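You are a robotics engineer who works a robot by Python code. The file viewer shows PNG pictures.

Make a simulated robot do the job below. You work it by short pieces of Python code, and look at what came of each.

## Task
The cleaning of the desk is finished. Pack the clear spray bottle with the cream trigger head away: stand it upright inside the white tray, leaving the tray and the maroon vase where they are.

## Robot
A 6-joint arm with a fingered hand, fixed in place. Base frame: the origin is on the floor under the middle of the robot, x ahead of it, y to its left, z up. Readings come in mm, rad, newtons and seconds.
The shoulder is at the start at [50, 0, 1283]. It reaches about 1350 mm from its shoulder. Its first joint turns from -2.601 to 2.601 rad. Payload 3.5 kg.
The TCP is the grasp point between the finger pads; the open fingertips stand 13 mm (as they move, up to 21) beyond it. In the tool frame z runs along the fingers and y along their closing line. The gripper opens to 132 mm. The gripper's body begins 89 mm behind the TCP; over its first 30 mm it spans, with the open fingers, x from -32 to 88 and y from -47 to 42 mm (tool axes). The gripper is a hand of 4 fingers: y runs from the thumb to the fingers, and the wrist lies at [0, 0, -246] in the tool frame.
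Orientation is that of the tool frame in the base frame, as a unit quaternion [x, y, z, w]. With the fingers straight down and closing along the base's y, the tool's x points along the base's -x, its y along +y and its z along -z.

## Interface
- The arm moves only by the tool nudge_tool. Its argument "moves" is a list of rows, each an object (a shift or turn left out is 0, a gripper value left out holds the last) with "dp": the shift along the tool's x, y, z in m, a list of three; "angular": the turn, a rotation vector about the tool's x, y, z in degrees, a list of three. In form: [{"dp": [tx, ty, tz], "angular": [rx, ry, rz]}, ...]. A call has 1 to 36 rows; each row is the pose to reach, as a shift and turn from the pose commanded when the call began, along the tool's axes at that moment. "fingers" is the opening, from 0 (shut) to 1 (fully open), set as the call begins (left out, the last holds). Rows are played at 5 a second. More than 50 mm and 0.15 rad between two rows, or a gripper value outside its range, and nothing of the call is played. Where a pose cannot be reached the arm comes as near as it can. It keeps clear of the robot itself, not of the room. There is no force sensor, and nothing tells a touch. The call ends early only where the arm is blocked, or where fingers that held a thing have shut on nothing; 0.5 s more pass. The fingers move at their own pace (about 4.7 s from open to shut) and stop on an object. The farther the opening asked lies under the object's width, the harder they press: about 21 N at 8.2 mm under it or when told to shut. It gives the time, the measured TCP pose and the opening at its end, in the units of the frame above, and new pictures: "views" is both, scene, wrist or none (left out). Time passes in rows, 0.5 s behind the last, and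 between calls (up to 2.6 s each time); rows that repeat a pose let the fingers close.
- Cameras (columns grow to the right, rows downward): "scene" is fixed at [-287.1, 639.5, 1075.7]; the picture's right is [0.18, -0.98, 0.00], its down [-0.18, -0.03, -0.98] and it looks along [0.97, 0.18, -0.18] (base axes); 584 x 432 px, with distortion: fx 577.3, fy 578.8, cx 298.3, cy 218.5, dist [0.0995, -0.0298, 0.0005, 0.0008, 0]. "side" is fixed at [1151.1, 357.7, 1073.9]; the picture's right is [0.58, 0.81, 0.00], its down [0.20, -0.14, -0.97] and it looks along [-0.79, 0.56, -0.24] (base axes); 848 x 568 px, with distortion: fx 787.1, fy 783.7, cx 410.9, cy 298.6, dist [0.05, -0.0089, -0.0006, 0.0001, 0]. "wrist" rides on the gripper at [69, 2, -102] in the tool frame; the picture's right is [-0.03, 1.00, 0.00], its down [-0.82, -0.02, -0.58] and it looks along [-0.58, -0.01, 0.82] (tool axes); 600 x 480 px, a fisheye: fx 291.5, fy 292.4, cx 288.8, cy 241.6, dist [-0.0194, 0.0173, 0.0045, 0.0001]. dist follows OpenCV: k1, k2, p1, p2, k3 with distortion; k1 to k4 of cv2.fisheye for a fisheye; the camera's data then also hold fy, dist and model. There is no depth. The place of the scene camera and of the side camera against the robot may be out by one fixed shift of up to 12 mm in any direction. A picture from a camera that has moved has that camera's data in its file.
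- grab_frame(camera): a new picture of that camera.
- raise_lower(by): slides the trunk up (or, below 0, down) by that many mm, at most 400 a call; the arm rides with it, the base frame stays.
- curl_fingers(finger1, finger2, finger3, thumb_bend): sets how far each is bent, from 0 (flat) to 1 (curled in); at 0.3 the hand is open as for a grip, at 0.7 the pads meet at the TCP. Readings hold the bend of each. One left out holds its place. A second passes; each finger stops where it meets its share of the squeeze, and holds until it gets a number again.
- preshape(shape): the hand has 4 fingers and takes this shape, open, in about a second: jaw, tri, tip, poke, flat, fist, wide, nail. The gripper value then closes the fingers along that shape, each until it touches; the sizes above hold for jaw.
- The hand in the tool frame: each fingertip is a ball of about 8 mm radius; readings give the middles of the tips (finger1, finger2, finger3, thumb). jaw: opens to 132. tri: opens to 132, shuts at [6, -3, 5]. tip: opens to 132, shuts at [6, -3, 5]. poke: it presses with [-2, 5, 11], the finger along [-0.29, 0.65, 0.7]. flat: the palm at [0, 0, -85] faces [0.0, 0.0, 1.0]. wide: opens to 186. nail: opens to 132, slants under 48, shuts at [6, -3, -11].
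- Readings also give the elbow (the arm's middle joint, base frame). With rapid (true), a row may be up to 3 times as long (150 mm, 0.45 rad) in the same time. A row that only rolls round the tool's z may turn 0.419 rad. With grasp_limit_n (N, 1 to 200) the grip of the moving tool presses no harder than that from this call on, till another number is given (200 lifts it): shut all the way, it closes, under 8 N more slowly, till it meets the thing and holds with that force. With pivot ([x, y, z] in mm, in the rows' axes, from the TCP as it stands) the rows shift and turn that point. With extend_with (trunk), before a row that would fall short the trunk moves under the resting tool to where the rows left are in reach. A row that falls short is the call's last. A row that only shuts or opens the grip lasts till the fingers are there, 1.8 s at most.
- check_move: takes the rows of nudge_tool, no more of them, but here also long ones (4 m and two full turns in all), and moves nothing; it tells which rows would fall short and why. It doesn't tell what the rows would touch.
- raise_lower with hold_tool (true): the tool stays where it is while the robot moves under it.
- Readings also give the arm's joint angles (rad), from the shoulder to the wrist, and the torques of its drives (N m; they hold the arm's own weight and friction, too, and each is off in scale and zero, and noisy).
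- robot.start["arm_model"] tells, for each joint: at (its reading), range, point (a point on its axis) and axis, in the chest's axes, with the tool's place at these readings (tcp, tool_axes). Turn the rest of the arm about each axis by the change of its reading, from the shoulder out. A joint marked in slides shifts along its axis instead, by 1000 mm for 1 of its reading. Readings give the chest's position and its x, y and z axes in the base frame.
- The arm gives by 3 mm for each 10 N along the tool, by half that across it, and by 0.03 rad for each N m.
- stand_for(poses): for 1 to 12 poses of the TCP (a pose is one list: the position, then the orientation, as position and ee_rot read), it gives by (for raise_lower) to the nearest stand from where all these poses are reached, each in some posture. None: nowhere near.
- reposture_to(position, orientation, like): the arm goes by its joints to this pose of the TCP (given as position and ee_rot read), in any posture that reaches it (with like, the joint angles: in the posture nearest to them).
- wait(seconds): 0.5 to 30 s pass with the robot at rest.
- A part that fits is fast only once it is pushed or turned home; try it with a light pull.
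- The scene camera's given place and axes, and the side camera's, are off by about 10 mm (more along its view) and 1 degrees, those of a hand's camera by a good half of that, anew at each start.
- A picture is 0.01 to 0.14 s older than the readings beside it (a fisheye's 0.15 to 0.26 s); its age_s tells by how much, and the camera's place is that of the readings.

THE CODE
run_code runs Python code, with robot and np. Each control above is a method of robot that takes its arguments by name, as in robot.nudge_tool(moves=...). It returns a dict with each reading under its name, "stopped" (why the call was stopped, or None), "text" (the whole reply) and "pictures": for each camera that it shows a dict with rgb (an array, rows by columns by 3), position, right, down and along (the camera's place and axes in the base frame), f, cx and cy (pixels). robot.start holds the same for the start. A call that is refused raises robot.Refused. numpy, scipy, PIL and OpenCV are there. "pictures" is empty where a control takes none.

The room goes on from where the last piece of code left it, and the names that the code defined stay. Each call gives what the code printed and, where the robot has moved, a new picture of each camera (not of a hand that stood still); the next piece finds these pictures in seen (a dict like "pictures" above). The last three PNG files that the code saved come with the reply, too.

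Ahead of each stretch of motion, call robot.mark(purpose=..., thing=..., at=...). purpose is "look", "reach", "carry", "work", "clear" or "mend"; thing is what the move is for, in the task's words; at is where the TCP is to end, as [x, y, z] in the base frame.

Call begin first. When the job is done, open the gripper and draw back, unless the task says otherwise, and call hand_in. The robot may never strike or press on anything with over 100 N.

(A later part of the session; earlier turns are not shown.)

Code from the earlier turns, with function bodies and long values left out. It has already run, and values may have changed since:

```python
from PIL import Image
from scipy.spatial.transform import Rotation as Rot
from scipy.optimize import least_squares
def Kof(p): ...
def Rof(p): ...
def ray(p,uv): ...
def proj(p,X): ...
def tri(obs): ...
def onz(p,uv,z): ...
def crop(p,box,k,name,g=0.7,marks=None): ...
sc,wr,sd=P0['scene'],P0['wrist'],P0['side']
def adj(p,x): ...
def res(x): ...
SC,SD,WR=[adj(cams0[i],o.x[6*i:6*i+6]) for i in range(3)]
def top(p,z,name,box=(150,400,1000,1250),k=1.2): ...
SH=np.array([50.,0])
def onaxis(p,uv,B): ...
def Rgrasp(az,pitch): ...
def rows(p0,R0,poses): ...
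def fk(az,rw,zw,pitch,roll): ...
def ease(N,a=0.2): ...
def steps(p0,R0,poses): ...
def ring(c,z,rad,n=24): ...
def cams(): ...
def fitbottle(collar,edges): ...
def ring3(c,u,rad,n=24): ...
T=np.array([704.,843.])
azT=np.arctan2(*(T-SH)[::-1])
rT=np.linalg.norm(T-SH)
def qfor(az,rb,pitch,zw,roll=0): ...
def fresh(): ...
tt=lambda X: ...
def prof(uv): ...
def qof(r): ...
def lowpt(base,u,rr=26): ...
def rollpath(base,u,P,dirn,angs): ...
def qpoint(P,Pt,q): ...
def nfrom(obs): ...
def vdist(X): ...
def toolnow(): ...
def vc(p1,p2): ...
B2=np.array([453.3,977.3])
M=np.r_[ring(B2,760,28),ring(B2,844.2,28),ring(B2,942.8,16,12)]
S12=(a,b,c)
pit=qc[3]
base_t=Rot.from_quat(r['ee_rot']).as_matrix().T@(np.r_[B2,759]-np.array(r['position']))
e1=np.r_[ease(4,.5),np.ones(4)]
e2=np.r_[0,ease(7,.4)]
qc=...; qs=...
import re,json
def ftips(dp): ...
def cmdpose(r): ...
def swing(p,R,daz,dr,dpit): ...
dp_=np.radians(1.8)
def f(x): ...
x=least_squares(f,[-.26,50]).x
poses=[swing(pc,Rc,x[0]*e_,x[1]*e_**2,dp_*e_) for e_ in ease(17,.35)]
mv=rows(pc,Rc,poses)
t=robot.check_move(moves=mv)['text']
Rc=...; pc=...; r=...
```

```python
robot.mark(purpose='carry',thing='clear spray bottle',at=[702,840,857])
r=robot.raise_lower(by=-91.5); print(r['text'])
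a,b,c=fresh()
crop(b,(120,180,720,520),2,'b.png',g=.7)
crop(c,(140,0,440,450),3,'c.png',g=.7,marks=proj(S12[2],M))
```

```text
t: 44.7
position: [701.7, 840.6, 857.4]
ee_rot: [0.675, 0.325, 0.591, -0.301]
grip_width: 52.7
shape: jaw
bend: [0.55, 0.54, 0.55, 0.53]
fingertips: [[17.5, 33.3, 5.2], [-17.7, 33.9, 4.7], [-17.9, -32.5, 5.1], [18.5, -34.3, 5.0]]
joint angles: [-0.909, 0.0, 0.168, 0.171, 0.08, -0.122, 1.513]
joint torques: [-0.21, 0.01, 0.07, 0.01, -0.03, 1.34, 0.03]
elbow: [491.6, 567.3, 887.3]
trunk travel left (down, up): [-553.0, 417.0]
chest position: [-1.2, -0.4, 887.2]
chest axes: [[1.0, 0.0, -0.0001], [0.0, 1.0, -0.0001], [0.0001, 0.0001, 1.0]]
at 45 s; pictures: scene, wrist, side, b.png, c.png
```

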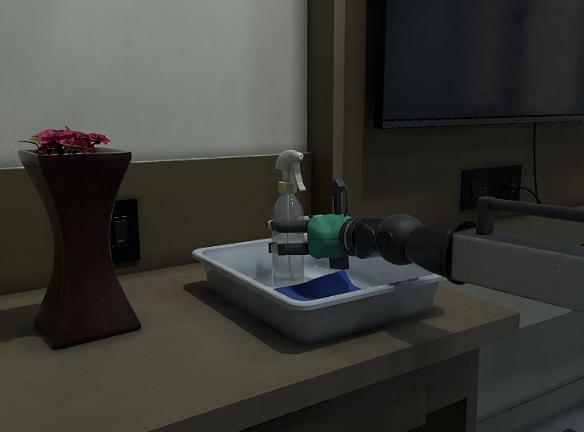

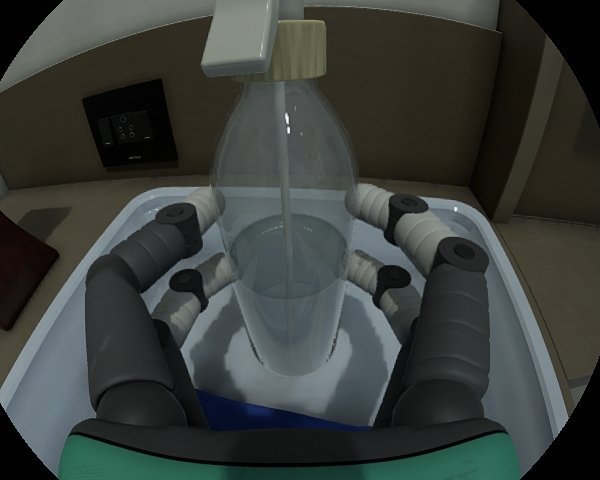

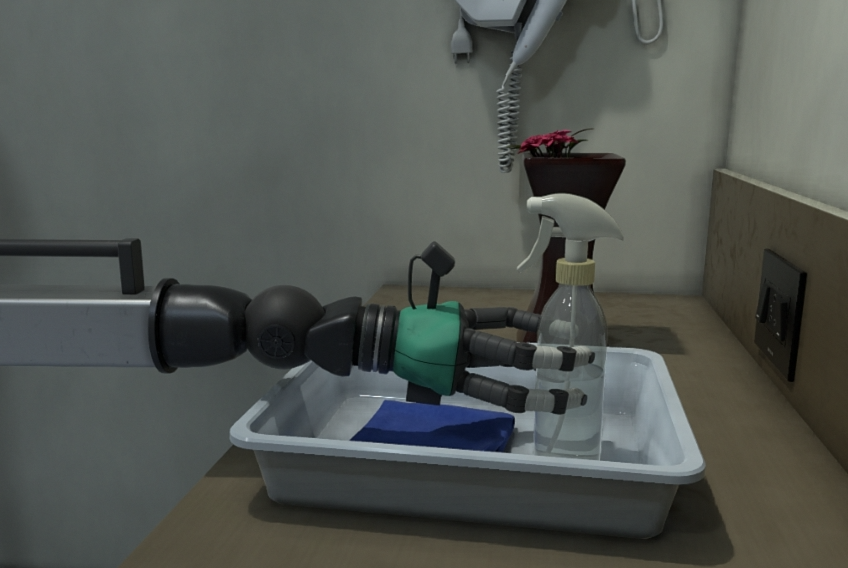

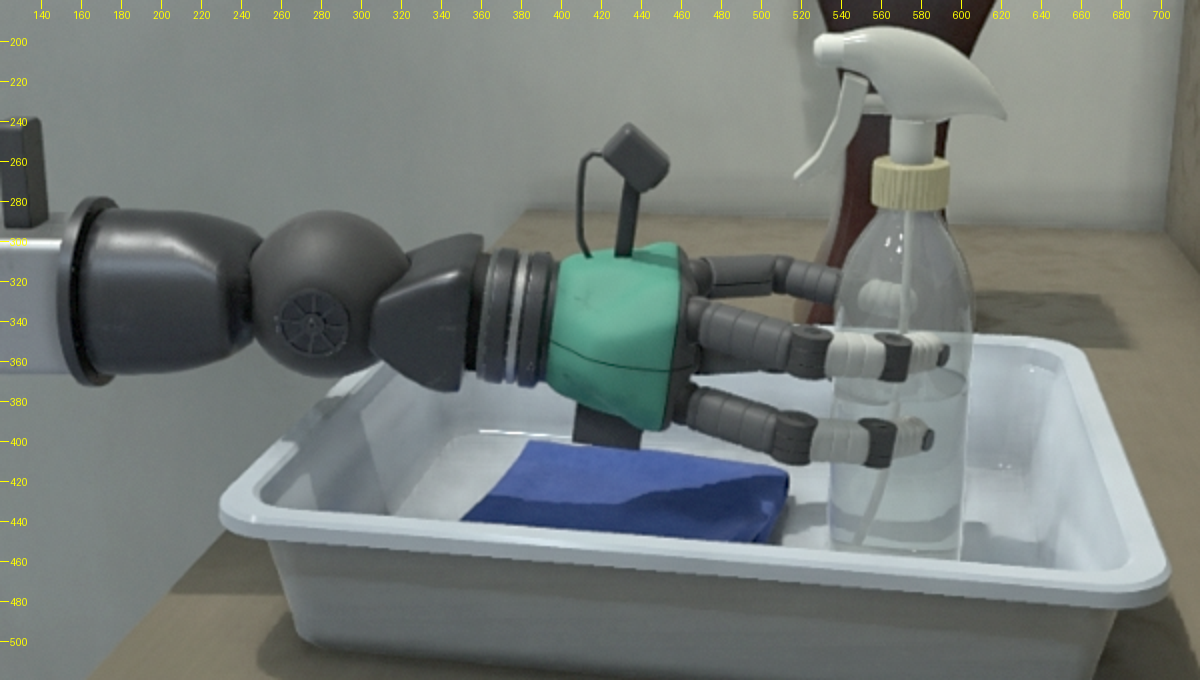

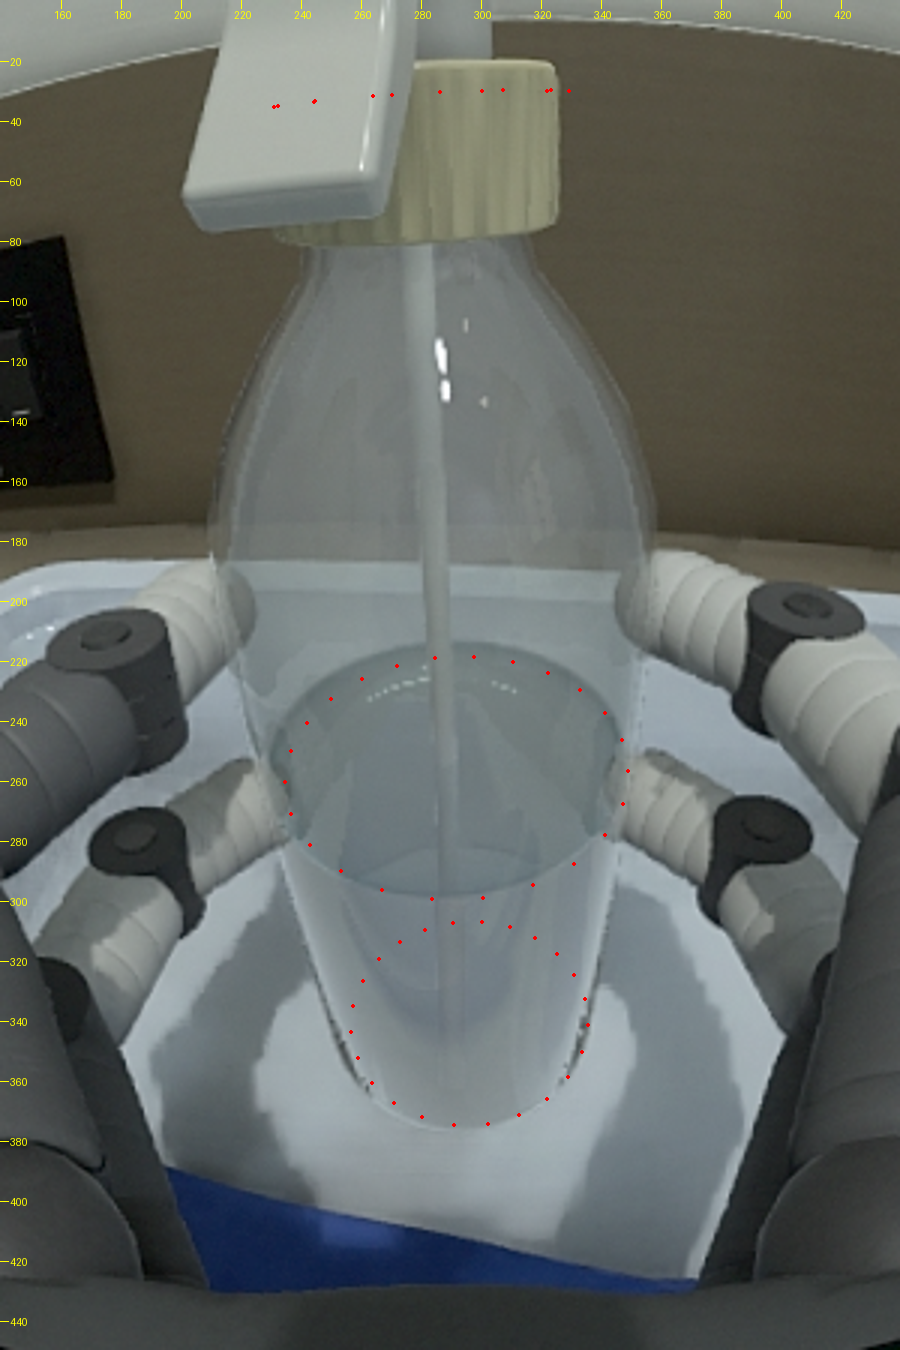

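```python
pc=pc+[0,0,-91.5]
poses=[swing(pc,Rc,0,-50*e_,0) for e_ in ease(6,.4)]
pe=poses[-1][0]
robot.mark(purpose='clear',thing='clear spray bottle',at=[float(v) for v in pe.round()])
r=robot.nudge_tool(moves=[{}],fingers=0.85); print(r['position'],r['grip_width'],r['stopped'])
if r['grip_width']>85:
    r=robot.nudge_tool(moves=rows(pc,Rc,poses),fingers=1.0); print(r['text']); pc,Rc=poses[-1]
```

```text
[701.6, 840.5, 857.6] 109.3 None
t: 48.0
position: [672.4, 800.2, 857.6]
ee_rot: [0.675, 0.324, 0.591, -0.3]
grip_width: 131.9
shape: jaw
bend: [0.29, 0.3, 0.3, 0.3]
fingertips: [[18.0, 74.6, 5.5], [-18.1, 74.3, 6.2], [-17.8, -73.6, 5.0], [18.8, -74.0, 5.1]]
joint angles: [-0.908, 0.0, 0.143, 0.147, 0.098, -0.122, 1.496]
joint torques: [-0.45, 0.0, -0.2, -0.29, -0.05, 1.07, 0.04]
elbow: [462.2, 526.8, 888.9]
joints allow a turn about the tool's z of: [1.571, -4.538]
trunk travel left (down, up): [-553.0, 417.0]
chest position: [-1.3, -0.5, 887.3]
chest axes: [[1.0, 0.0, 0.0], [0.0, 1.0, 0.0], [0.0, 0.0, 1.0]]
at 48 s; pictures: scene, wrist, side
```

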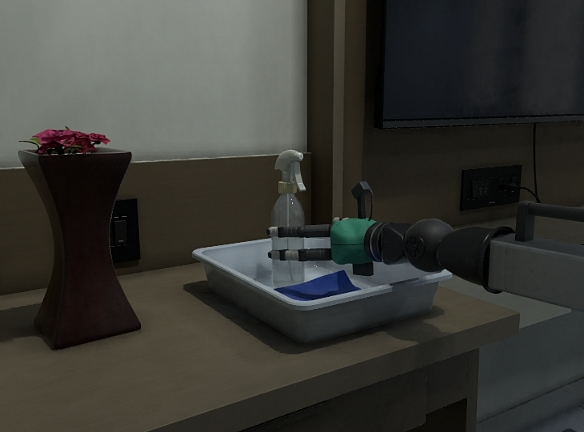

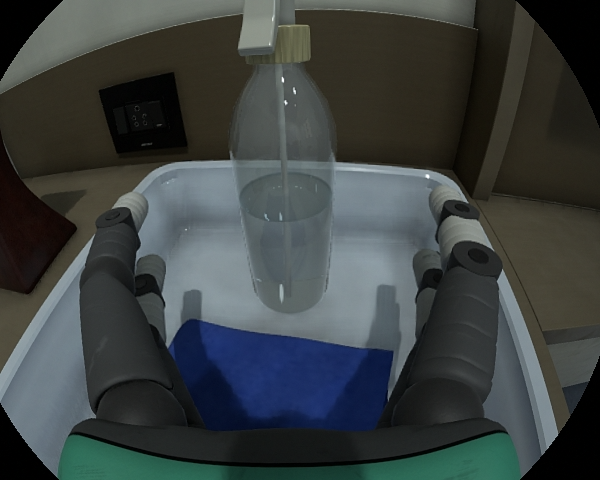

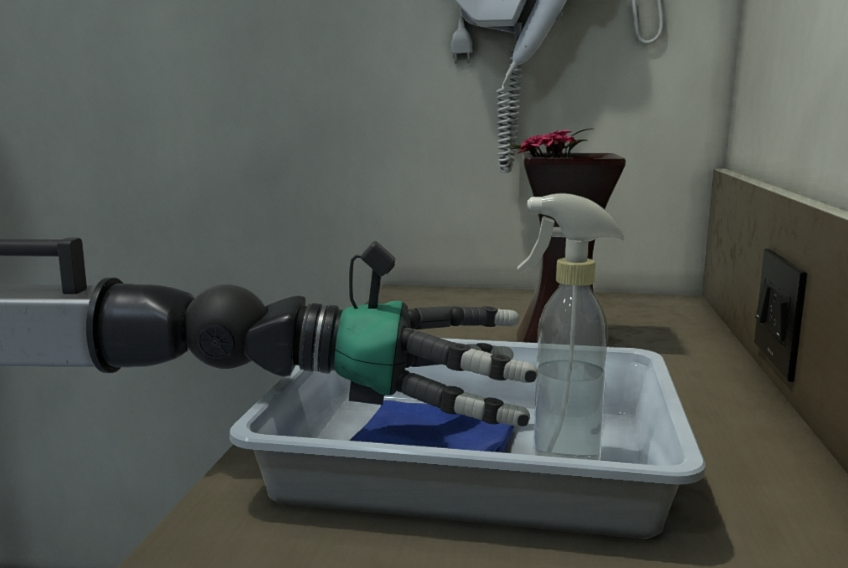

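```python
a,b,c=fresh()
def edges(p,v,x0,x1):
    g=p['rgb'][v-1:v+2,x0:x1,1].astype(float).mean(0); return g
def mid(p,v,x0,x1):
    g=edges(p,v,x0,x1); d=np.diff(g); out=[]
    for sgn in(-1,1):
        i=np.argmax(sgn*d); w=np.clip(sgn*d[i-2:i+3],0,None); out.append(x0+.5+np.dot(np.arange(i-2,i+3),w)/w.sum())
    return out
res_=[]
for A,Bc in((SC,SD),(a,b)):
    e1=mid(A,158,5,150); e2=mid(Bc,255,505,620); print(e1,e2)
    o1,d1=ray(A,(np.mean(e1),158)); o2,d2=ray(Bc,(np.mean(e2),255))
    t_=np.linalg.solve(np.c_[d1[:2],-d2[:2]],o2[:2]-o1[:2]); res_.append(o1[:2]+t_[0]*d1[:2])
print(res_,np.linalg.norm(res_[1]-res_[0]))
Image.fromarray(np.clip(np.abs(a['rgb'].astype(int)-sc['rgb'])*4,0,255).astype(np.uint8)).resize((1168,864)).save('a.png')
Image.fromarray(np.clip(np.abs(b['rgb'].astype(int)-sd['rgb'])*4,0,255).astype(np.uint8)).save('b.png')
```

```text
[np.float64(41.4236641221374), np.float64(137.6610486891386)] [np.float64(530.3319672131148), np.float64(580.2066666666667)]
[np.float64(19.1), np.float64(130.96296296296296)] [np.float64(587.3122448979592), np.float64(564.6234567901234)]
[array([ 463.153, 1069.447]), array([ 472.769, 1096.848])] 29.039442104434322
at 48 s; pictures: a.png, b.png
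```

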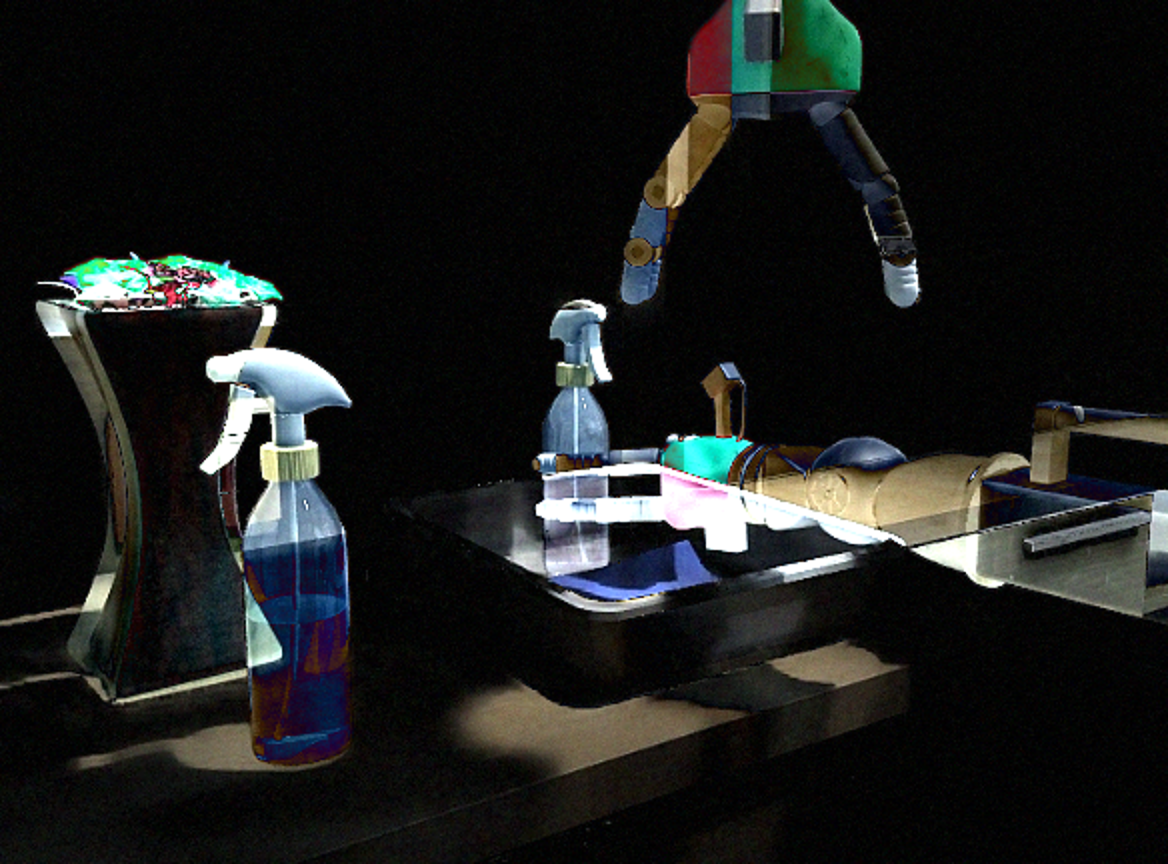

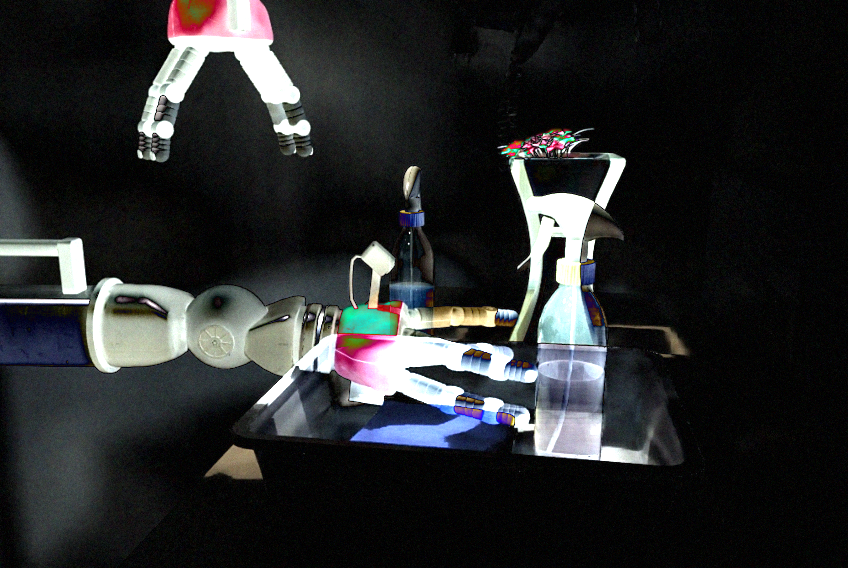

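```python
def edge(p,v,x,sgn):
    x0=x-5; g=edges(p,v,x0,x+6); d=sgn*np.diff(g); w=np.clip(d-0.15*d.max(),0,None); return x0+.5+np.dot(np.arange(len(w)),w)/w.sum()
res_=[]
for A,Bc,xa,xb in((SC,SD,(29,137),(530,580)),(a,S12[1],(19,131),(542,591))):
    e1=[edge(A,154,xa[0],-1),edge(A,156,xa[1],1)]; e2=[edge(Bc,255,xb[0],-1),edge(Bc,255,xb[1],1)]; print(np.round(e1,1),np.round(e2,1))
    o1,d1=ray(A,(np.mean(e1),155)); o2,d2=ray(Bc,(np.mean(e2),255))
    t_=np.linalg.solve(np.c_[d1[:2],-d2[:2]],o2[:2]-o1[:2]); res_.append(o1[:2]+t_[0]*d1[:2])
print(res_,np.linalg.norm(res_[1]-res_[0]))
print(edges(SD,255,522,590).round()); print(edges(S12[1],255,530,600).round())
```

```text
[ 29.8 137.8] [530.3 580.1]
[ 17.5 131.2] [542.4 592.2]
[array([ 458.132, 1074.609]), array([ 462.955, 1091.489])] 17.55566876954615
[110. 108. 106. 102.  99.  96.  95.  96.  71.  26.  15.  16.  15.  16.  17.  18.  19.  17.  18.  18.  18.  19.  19.  19.  18.  19.  19.  18.  19.
  19.  19.  19.  20.  20.  20.  21.  21.  22.  21.  22.  22.  21.  21.  20.  20.  21.  20.  21.  22.  22.  22.  22.  22.  21.  18.  16.  13.  15.
  52. 103. 113. 112. 112. 113. 112. 113. 112. 112.]
[ 86.  86.  85.  84.  84.  85.  86.  86.  85.  84.  85.  83.  62.  27.  13.  14.  15.  15.  19.  20.  20.  19.  20.  21.  20.  20.  20.  21.  21.
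  21.  21.  20.  20.  21.  21.  22.  21.  22.  21.  21.  22.  23.  23.  22.  23.  22.  22.  22.  21.  21.  20.  19.  20.  20.  20.  19.  18.  18.
  17.  13.   9.   9.  47. 111. 112. 112. 110. 112. 113. 112.]
at 48 s; pictures: none, as the robot has not moved
```

```python
robot.mark(purpose='clear',thing='clear spray bottle',at=[672,800,1098])
r=robot.raise_lower(by=240); print(r['position'],r['stopped'])
a,b,c=fresh()
C,u=fitbottle([(b,(575.5,260.5)),(a,(287.5,182))],
 [(b,(edge(b,335,537,-1),335),-1),(b,(edge(b,430,535,-1),430),-1),(b,(edge(b,385,604,1),385),1),(b,(edge(b,430,601,1),430),1),
  (a,(edge(a,250,272,-1),250),-1),(a,(edge(a,275,273,-1),275),-1),(a,(edge(a,250,304,1),250),1),(a,(edge(a,275,304,1),275),1)])
print(C,np.degrees(np.arccos(u[2])))
```

```text
[671.5, 800.9, 1097.6] None
res [ 0.8  0.2 -0.7 -0.3  1.9 -0.6 -0.1 -0.1 -0.9 -0.  -0.3  0.9] rad 28.310657585826146
[703.84  842.469 947.934] 0.9049175140850232
at 51 s; pictures: scene, wrist, side
```

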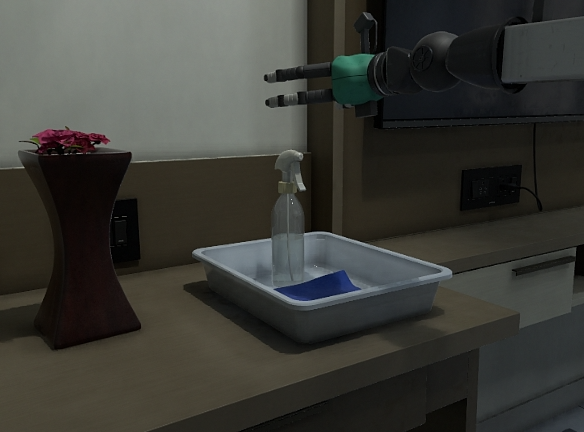

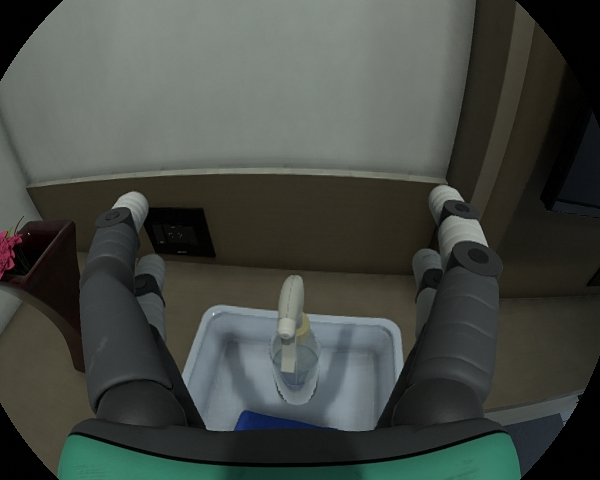

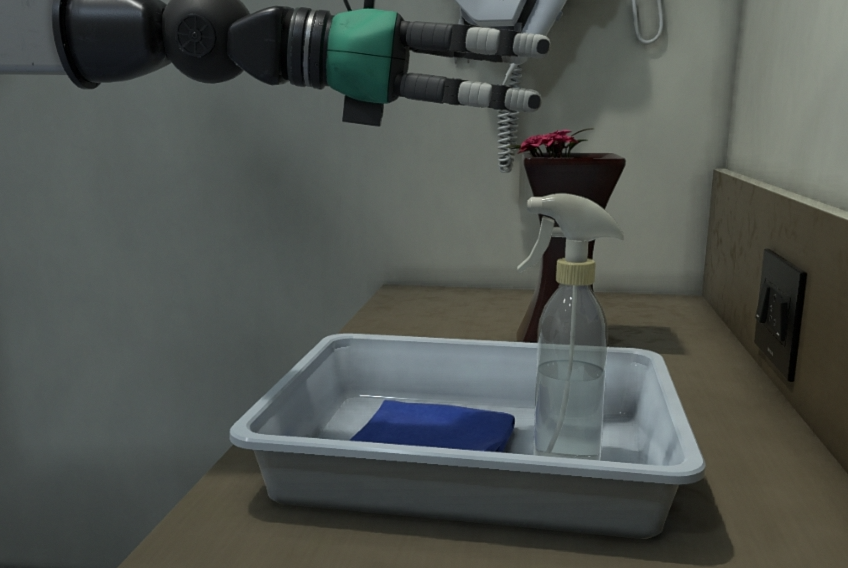

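Request:
hand_in()

```text
Handed in.
```

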